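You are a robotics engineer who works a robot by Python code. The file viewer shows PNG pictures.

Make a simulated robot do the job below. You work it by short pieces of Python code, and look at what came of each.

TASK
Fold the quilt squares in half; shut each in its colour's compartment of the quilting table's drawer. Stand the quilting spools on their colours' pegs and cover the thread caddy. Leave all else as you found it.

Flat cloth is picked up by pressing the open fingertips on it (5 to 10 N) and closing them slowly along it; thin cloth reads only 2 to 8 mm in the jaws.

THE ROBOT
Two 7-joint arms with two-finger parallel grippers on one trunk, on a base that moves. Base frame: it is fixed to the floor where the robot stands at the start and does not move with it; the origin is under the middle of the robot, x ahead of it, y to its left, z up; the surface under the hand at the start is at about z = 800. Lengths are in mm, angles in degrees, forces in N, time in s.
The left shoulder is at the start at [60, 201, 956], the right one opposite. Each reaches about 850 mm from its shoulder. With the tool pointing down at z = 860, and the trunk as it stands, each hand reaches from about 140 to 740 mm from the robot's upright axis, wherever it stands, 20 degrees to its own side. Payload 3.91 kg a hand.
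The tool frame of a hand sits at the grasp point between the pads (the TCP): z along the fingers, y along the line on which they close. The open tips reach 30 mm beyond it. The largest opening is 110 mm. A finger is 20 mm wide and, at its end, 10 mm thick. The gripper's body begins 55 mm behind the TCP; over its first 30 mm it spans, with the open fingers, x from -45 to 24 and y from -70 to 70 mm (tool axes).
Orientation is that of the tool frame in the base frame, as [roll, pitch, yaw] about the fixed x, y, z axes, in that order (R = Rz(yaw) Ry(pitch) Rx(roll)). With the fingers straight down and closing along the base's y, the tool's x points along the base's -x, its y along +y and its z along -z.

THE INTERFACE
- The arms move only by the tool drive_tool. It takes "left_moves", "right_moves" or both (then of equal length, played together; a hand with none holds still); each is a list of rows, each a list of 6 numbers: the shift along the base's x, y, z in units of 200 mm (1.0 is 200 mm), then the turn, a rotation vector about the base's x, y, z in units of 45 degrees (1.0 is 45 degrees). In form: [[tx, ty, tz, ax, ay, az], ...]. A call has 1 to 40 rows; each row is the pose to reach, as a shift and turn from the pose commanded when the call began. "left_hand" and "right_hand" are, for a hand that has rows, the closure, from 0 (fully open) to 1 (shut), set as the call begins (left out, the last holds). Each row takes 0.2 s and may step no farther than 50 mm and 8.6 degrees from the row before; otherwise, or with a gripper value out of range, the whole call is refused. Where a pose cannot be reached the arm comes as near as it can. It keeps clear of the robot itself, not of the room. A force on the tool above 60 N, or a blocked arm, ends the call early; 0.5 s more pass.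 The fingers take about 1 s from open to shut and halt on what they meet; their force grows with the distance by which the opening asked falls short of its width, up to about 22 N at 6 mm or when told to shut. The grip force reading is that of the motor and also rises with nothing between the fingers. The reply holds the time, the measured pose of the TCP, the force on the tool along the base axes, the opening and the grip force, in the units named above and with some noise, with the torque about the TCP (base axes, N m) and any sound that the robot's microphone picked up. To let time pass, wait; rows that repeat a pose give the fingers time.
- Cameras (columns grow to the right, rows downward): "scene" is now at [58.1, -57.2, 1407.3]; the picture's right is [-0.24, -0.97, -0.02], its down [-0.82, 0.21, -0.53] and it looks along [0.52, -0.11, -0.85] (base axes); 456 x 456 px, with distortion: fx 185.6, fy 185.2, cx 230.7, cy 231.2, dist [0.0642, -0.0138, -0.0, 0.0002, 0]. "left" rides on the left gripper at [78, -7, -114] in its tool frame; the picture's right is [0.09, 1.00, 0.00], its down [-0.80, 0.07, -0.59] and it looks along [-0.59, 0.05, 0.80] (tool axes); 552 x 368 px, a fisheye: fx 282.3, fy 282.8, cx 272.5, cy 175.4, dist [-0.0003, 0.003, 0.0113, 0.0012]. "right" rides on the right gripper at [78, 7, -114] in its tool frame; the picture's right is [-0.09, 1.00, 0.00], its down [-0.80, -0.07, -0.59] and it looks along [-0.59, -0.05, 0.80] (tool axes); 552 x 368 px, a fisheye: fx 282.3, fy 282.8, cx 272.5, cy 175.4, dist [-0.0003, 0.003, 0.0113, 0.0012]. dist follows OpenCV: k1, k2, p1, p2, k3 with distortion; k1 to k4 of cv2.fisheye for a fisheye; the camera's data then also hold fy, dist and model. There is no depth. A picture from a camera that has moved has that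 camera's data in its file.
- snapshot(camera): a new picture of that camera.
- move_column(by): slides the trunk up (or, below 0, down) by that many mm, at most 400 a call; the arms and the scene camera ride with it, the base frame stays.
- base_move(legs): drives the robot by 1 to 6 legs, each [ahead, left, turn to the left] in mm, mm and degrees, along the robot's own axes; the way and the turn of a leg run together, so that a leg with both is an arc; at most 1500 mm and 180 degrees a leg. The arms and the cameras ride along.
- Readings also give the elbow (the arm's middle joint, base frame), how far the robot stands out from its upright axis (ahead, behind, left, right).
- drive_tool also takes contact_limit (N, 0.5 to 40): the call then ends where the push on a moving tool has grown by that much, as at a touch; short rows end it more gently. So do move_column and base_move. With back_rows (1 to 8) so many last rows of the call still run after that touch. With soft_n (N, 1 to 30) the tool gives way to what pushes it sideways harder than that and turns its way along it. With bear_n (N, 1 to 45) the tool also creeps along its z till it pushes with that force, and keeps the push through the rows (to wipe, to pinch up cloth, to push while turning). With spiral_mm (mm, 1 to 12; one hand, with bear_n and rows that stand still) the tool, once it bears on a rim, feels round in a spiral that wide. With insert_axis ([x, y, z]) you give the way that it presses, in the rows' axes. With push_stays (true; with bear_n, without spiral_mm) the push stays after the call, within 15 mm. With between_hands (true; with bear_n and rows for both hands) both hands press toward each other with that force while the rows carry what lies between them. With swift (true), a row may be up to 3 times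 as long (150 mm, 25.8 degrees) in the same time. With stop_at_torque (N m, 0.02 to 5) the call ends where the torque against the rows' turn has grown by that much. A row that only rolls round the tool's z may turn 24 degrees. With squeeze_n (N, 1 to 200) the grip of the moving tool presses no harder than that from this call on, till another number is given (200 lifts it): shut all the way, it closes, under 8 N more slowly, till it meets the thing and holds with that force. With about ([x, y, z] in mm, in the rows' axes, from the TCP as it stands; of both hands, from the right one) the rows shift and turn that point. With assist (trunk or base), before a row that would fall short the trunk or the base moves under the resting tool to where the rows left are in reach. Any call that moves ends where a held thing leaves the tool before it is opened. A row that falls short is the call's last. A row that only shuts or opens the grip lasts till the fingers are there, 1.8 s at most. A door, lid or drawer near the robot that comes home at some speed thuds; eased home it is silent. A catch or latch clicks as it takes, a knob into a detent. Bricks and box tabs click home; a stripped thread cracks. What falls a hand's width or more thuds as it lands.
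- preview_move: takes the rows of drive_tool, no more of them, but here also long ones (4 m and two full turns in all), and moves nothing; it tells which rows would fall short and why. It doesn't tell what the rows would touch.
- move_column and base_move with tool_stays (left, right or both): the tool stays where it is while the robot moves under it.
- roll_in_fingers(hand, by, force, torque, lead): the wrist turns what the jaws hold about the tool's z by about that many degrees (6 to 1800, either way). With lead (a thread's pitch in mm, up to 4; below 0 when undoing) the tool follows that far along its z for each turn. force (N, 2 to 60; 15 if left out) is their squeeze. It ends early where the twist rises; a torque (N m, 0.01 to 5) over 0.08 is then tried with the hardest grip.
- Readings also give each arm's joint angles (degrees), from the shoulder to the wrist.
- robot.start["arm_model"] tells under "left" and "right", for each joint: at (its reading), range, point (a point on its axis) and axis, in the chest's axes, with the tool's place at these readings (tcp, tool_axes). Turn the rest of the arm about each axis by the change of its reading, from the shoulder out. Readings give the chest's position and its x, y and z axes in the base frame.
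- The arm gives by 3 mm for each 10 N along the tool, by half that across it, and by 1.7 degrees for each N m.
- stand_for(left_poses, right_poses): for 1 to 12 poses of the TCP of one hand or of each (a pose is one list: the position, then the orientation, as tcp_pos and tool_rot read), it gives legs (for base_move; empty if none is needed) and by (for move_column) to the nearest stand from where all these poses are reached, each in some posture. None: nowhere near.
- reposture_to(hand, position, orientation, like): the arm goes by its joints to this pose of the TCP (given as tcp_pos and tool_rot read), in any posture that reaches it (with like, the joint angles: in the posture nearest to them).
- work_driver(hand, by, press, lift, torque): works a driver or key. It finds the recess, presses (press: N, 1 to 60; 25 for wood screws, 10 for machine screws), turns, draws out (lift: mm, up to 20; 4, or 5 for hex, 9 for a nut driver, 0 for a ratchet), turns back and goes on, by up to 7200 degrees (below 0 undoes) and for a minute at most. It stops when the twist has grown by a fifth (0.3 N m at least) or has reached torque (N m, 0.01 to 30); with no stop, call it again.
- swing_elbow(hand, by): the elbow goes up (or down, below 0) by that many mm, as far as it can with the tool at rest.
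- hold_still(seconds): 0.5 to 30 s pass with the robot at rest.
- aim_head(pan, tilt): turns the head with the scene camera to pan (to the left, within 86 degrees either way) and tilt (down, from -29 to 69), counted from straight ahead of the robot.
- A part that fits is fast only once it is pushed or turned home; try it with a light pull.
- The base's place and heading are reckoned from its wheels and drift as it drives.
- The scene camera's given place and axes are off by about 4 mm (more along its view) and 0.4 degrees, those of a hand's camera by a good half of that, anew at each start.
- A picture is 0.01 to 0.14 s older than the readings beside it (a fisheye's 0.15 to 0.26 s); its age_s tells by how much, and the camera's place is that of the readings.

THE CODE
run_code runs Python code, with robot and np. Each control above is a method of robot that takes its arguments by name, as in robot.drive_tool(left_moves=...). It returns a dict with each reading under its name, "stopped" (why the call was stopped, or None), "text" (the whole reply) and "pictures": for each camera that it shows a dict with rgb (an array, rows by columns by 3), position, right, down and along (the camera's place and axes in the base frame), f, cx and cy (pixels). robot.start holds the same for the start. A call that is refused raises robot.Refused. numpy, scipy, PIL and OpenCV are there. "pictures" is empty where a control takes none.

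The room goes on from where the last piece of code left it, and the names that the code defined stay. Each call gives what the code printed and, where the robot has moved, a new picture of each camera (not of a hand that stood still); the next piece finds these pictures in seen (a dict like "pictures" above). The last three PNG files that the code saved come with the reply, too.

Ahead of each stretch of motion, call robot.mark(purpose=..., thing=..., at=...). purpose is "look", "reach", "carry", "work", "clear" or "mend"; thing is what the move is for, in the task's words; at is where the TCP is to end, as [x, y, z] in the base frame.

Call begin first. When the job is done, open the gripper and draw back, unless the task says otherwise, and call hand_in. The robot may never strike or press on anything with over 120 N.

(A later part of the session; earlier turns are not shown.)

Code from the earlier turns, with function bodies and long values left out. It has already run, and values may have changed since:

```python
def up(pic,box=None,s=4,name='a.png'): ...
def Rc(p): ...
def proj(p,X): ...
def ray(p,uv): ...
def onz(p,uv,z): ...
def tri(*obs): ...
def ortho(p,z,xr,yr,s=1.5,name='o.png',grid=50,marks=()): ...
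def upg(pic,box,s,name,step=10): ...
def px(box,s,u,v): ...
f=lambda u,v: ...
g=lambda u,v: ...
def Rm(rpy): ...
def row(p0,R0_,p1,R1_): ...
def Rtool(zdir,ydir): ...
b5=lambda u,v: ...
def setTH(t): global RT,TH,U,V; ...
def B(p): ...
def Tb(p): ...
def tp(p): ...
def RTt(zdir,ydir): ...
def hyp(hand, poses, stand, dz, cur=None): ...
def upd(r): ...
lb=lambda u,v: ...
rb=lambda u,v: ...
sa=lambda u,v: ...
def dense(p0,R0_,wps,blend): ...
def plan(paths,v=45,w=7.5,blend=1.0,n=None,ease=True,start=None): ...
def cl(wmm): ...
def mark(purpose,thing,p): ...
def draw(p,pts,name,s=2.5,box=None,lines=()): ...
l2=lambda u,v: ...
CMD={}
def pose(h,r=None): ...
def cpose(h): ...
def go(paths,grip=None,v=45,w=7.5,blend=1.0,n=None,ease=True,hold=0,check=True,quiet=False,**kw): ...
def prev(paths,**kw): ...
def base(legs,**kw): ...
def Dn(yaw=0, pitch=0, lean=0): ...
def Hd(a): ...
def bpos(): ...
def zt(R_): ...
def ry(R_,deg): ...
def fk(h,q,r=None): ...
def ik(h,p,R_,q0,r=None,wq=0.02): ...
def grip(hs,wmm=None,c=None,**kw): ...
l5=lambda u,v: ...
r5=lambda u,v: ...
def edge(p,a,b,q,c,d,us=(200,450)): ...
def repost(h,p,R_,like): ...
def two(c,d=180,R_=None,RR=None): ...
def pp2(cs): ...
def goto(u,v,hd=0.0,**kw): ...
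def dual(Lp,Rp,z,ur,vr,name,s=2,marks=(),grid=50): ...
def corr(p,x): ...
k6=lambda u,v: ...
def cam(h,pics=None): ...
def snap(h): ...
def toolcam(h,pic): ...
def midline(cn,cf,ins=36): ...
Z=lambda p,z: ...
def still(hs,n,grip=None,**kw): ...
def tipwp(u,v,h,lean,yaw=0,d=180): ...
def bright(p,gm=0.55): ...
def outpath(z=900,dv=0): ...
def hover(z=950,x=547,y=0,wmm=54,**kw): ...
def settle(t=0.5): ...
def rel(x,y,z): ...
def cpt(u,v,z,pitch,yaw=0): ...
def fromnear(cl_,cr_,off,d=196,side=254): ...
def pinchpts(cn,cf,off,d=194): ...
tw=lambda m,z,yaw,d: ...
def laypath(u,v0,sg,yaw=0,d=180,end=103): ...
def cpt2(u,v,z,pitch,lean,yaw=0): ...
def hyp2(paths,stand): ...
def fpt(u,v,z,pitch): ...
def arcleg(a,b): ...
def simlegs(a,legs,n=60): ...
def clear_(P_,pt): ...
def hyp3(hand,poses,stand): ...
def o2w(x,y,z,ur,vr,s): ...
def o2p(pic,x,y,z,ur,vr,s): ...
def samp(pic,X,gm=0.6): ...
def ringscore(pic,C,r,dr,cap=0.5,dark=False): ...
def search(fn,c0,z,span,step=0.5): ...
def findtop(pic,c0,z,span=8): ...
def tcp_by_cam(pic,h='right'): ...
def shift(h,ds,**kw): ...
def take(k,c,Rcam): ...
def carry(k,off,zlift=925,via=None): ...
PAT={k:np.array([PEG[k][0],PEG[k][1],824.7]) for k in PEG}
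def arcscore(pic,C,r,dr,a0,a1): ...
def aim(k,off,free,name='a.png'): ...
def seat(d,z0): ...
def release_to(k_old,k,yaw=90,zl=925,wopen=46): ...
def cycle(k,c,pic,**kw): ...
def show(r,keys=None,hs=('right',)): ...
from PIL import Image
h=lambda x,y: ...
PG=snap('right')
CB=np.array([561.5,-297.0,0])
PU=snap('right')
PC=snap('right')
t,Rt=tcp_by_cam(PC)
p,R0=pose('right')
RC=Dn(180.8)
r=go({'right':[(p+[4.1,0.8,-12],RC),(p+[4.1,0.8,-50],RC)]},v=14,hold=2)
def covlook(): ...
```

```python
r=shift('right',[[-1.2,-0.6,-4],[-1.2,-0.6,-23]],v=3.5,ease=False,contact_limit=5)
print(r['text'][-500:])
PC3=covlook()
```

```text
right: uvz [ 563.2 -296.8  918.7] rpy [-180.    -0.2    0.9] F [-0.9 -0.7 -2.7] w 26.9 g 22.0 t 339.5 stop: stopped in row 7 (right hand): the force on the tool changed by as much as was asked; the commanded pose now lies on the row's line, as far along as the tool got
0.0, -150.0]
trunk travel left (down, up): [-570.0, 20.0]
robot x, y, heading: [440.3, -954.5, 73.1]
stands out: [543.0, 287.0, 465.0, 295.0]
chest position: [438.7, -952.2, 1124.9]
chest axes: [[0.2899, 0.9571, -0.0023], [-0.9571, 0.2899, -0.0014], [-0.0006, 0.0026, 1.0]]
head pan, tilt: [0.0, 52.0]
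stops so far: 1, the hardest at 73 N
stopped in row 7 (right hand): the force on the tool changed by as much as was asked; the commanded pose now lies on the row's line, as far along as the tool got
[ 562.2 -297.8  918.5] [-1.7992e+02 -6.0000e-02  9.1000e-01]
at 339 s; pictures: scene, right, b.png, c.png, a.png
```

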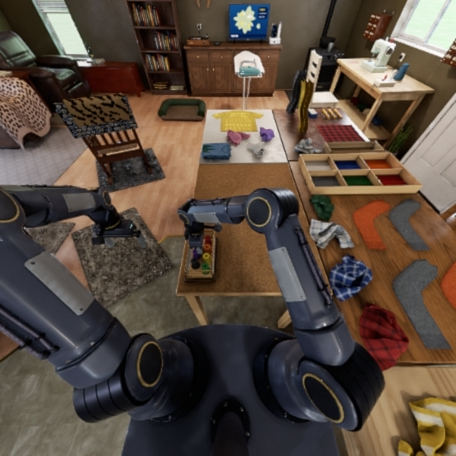

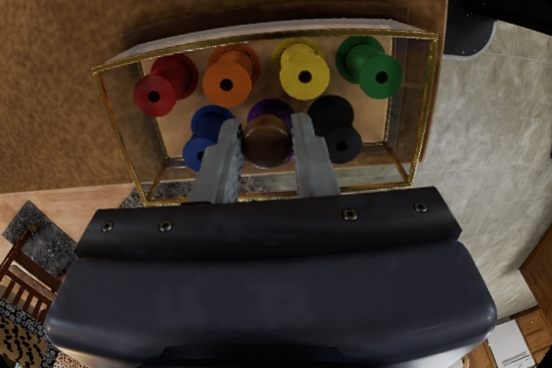

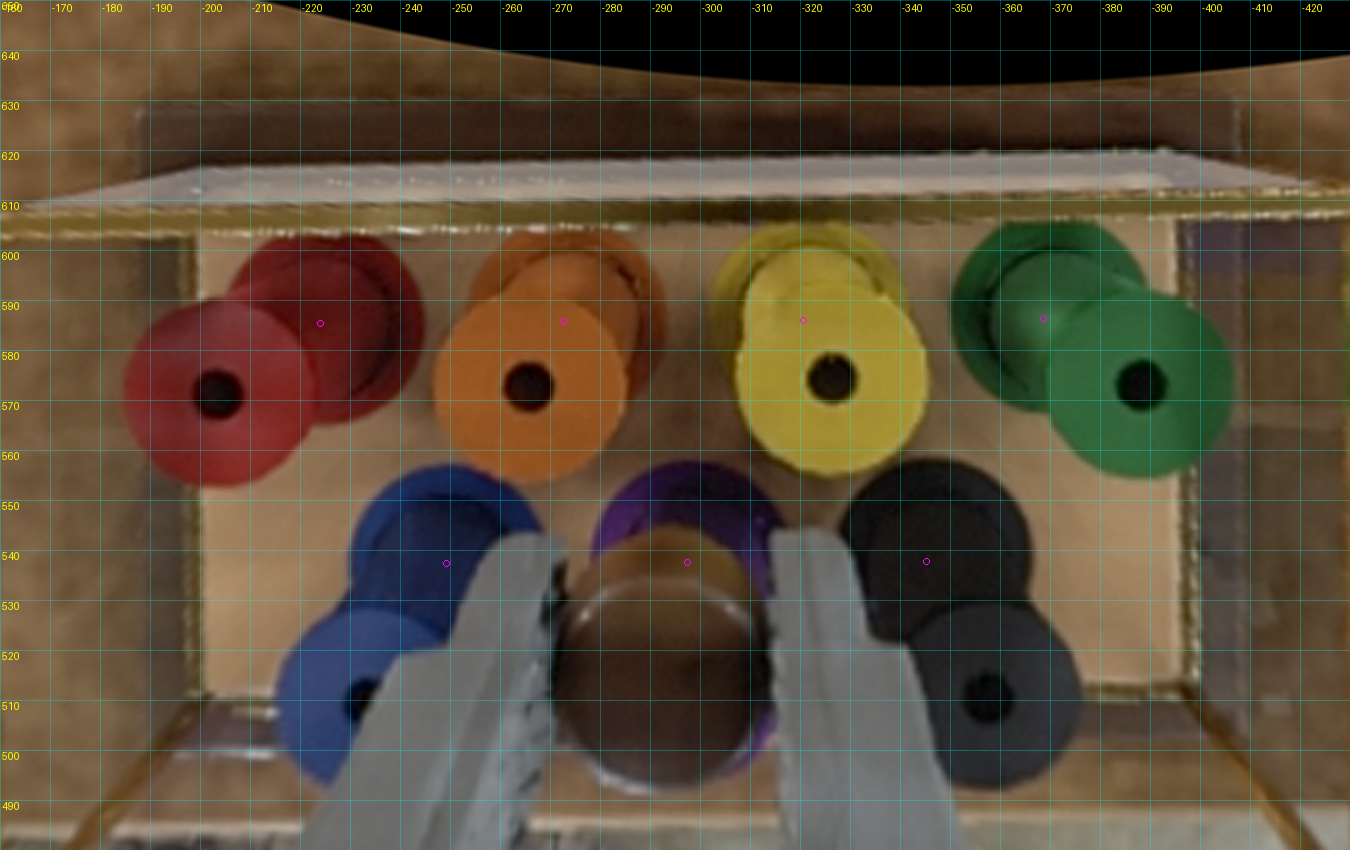

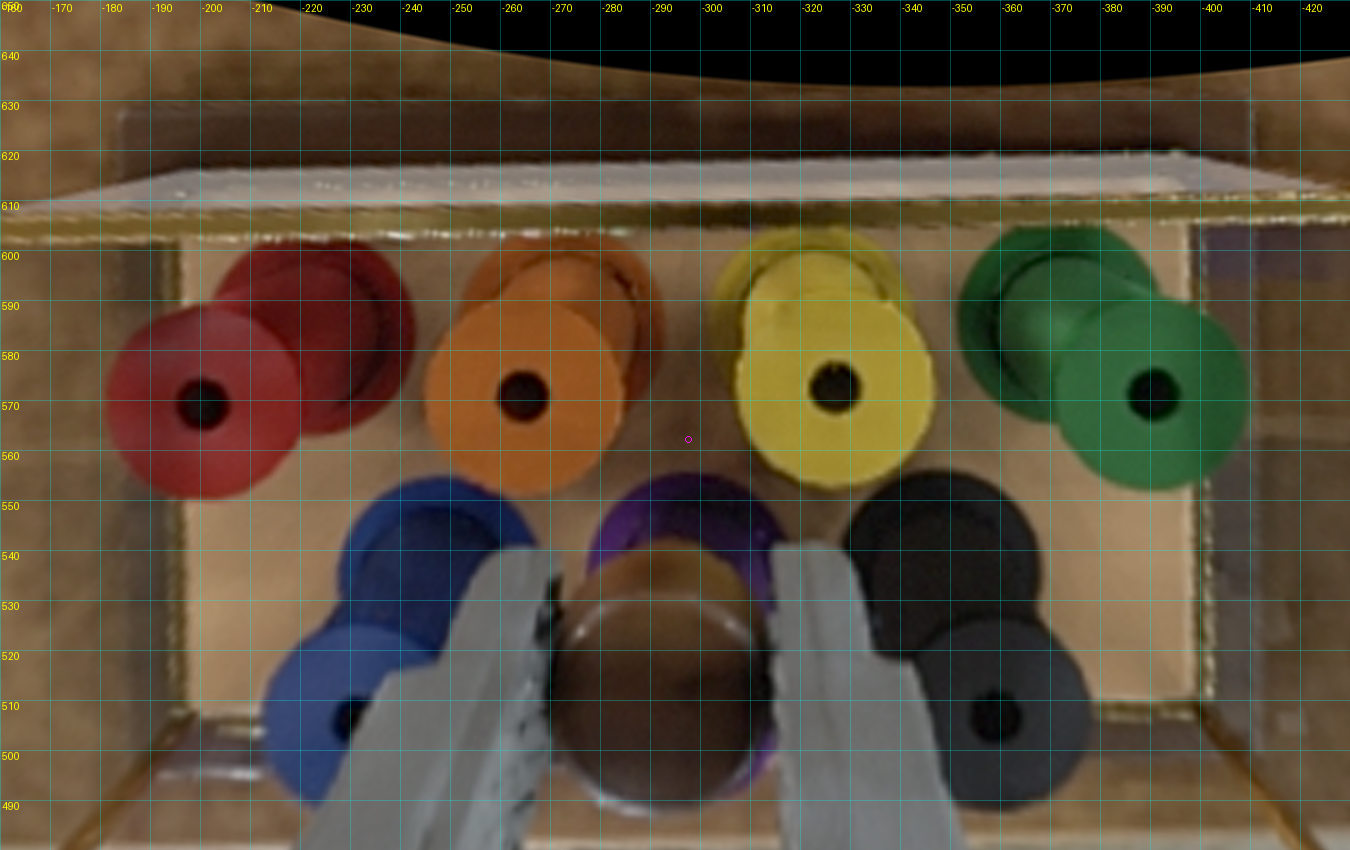

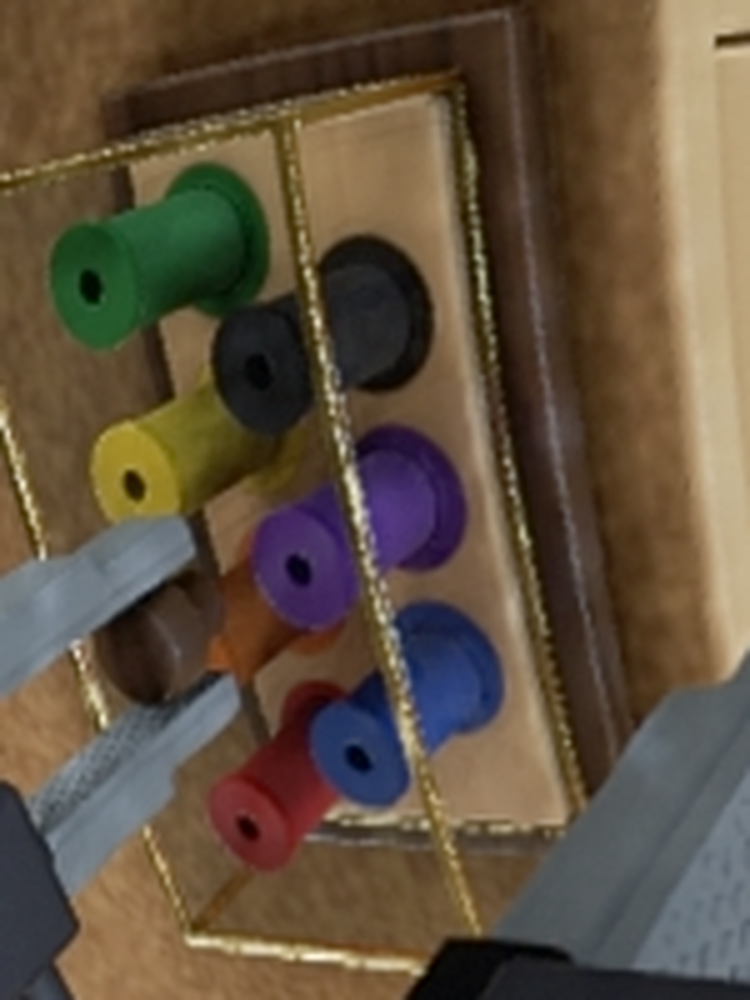

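```python
p,R0=pose('right');end=np.array([760.,-440,1010])
mark('clear','thread caddy cover',end)
r=grip('right',60);CMD.clear();assert r['stopped'] is None
r=go({'right':[(Z(p,975),RC),(end,Dn(135))]},grip={'right':0},v=38,hold=1);CMD.clear()
SF=snap('scene');LF=snap('left');RF=snap('right')
up(bright(SF,.8),(150,130,350,320),5,'a.png');up(bright(LF,.8),(0,0,276,220),4,'b.png');up(bright(RF,.8),(0,0,552,368),2,'c.png')
print(r['text'][-400:])
```

```text
right: uvz [ 563.2 -297.   919. ] rpy [-179.6   -0.2    1. ] F [-0.5 -0.9  0.1] w 60.0 g 0.1 t 340.2 stop: None
right: uvz [ 760.1 -437.5 1008.4] rpy [179.8   0.2 -45.3] F [-0.1 -0.1  0.2] w 109.9 g 0.0 t 342.5 stop: None
, 1433.2]
right joints allow a turn about the tool's z of: [250.0, -210.0]
trunk travel left (down, up): [-570.0, 20.0]
robot x, y, heading: [440.3, -954.5, 73.1]
stands out: [502.0, 287.0, 464.0, 302.0]
chest position: [440.0, -953.3, 1125.3]
chest axes: [[0.2899, 0.9571, -0.0017], [-0.9571, 0.2899, -0.0007], [-0.0002, 0.0019, 1.0]]
head pan, tilt: [0.0, 52.0]
stops so far: 1, the hardest at 73 N
at 343 s; pictures: scene, right, a.png, b.png, c.png
```

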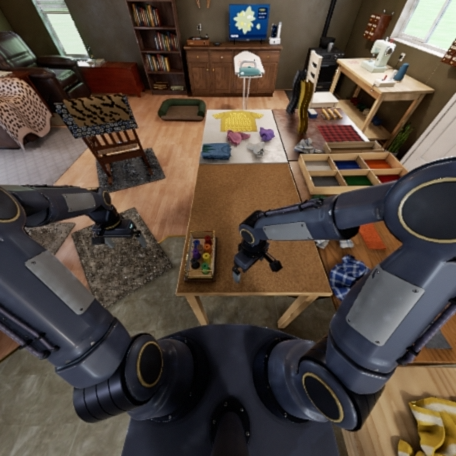

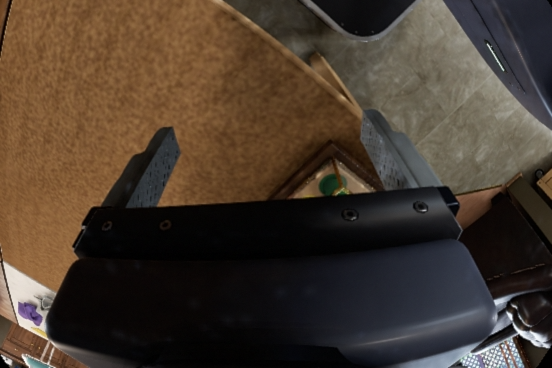

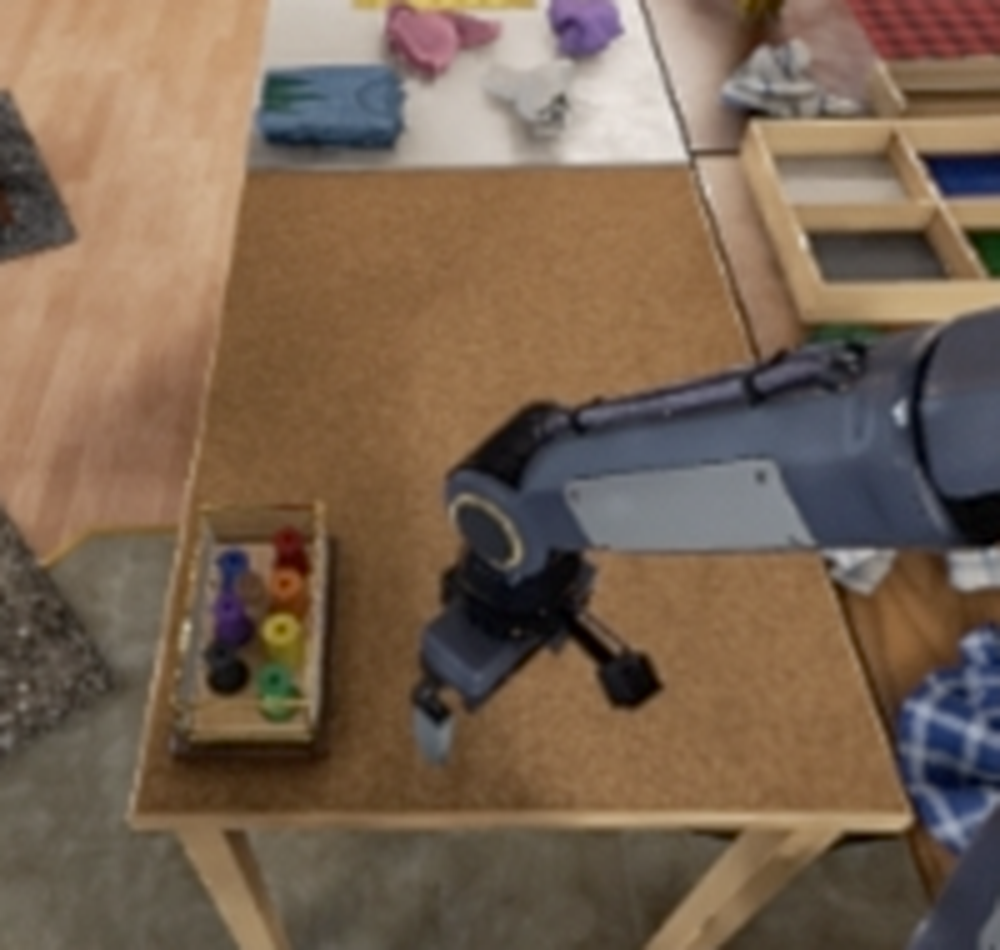

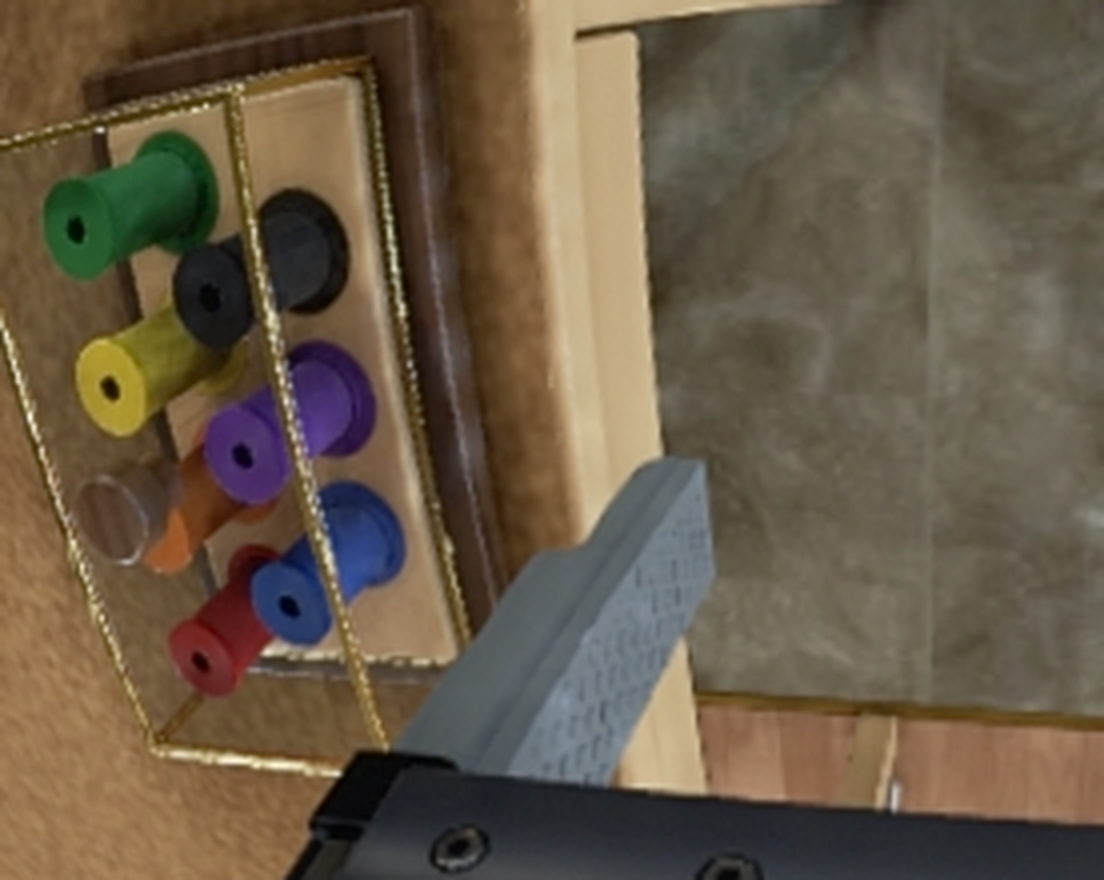

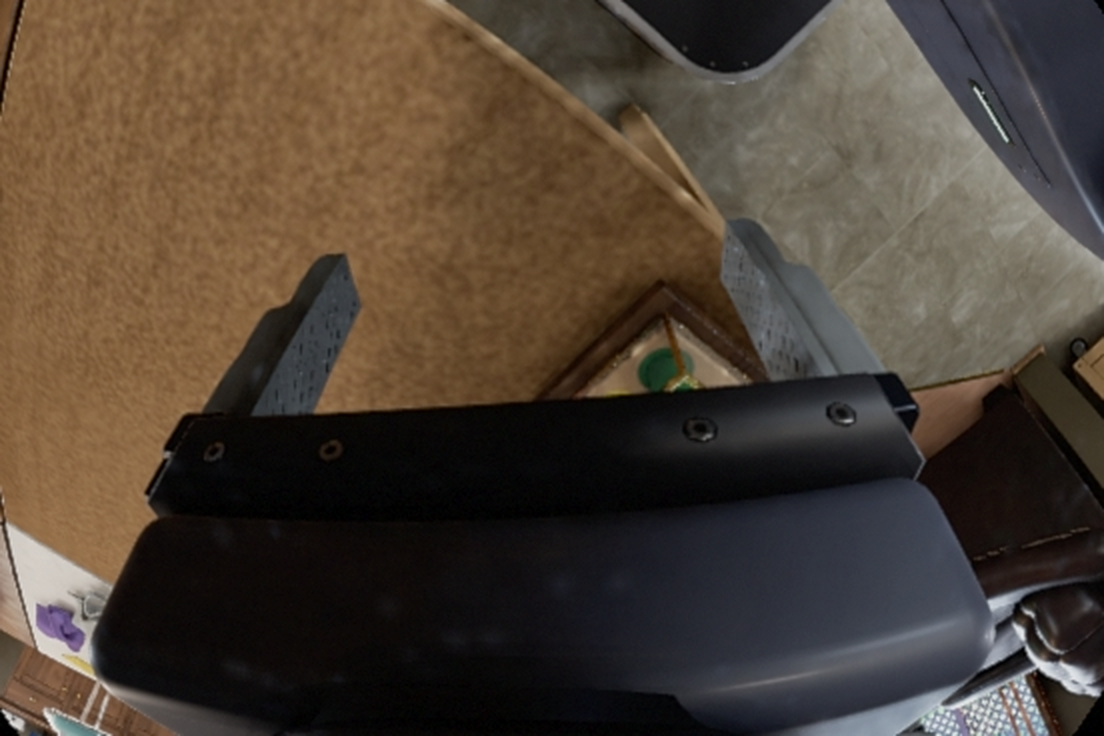

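Request:
hand_in()

```text
Handed in.
```

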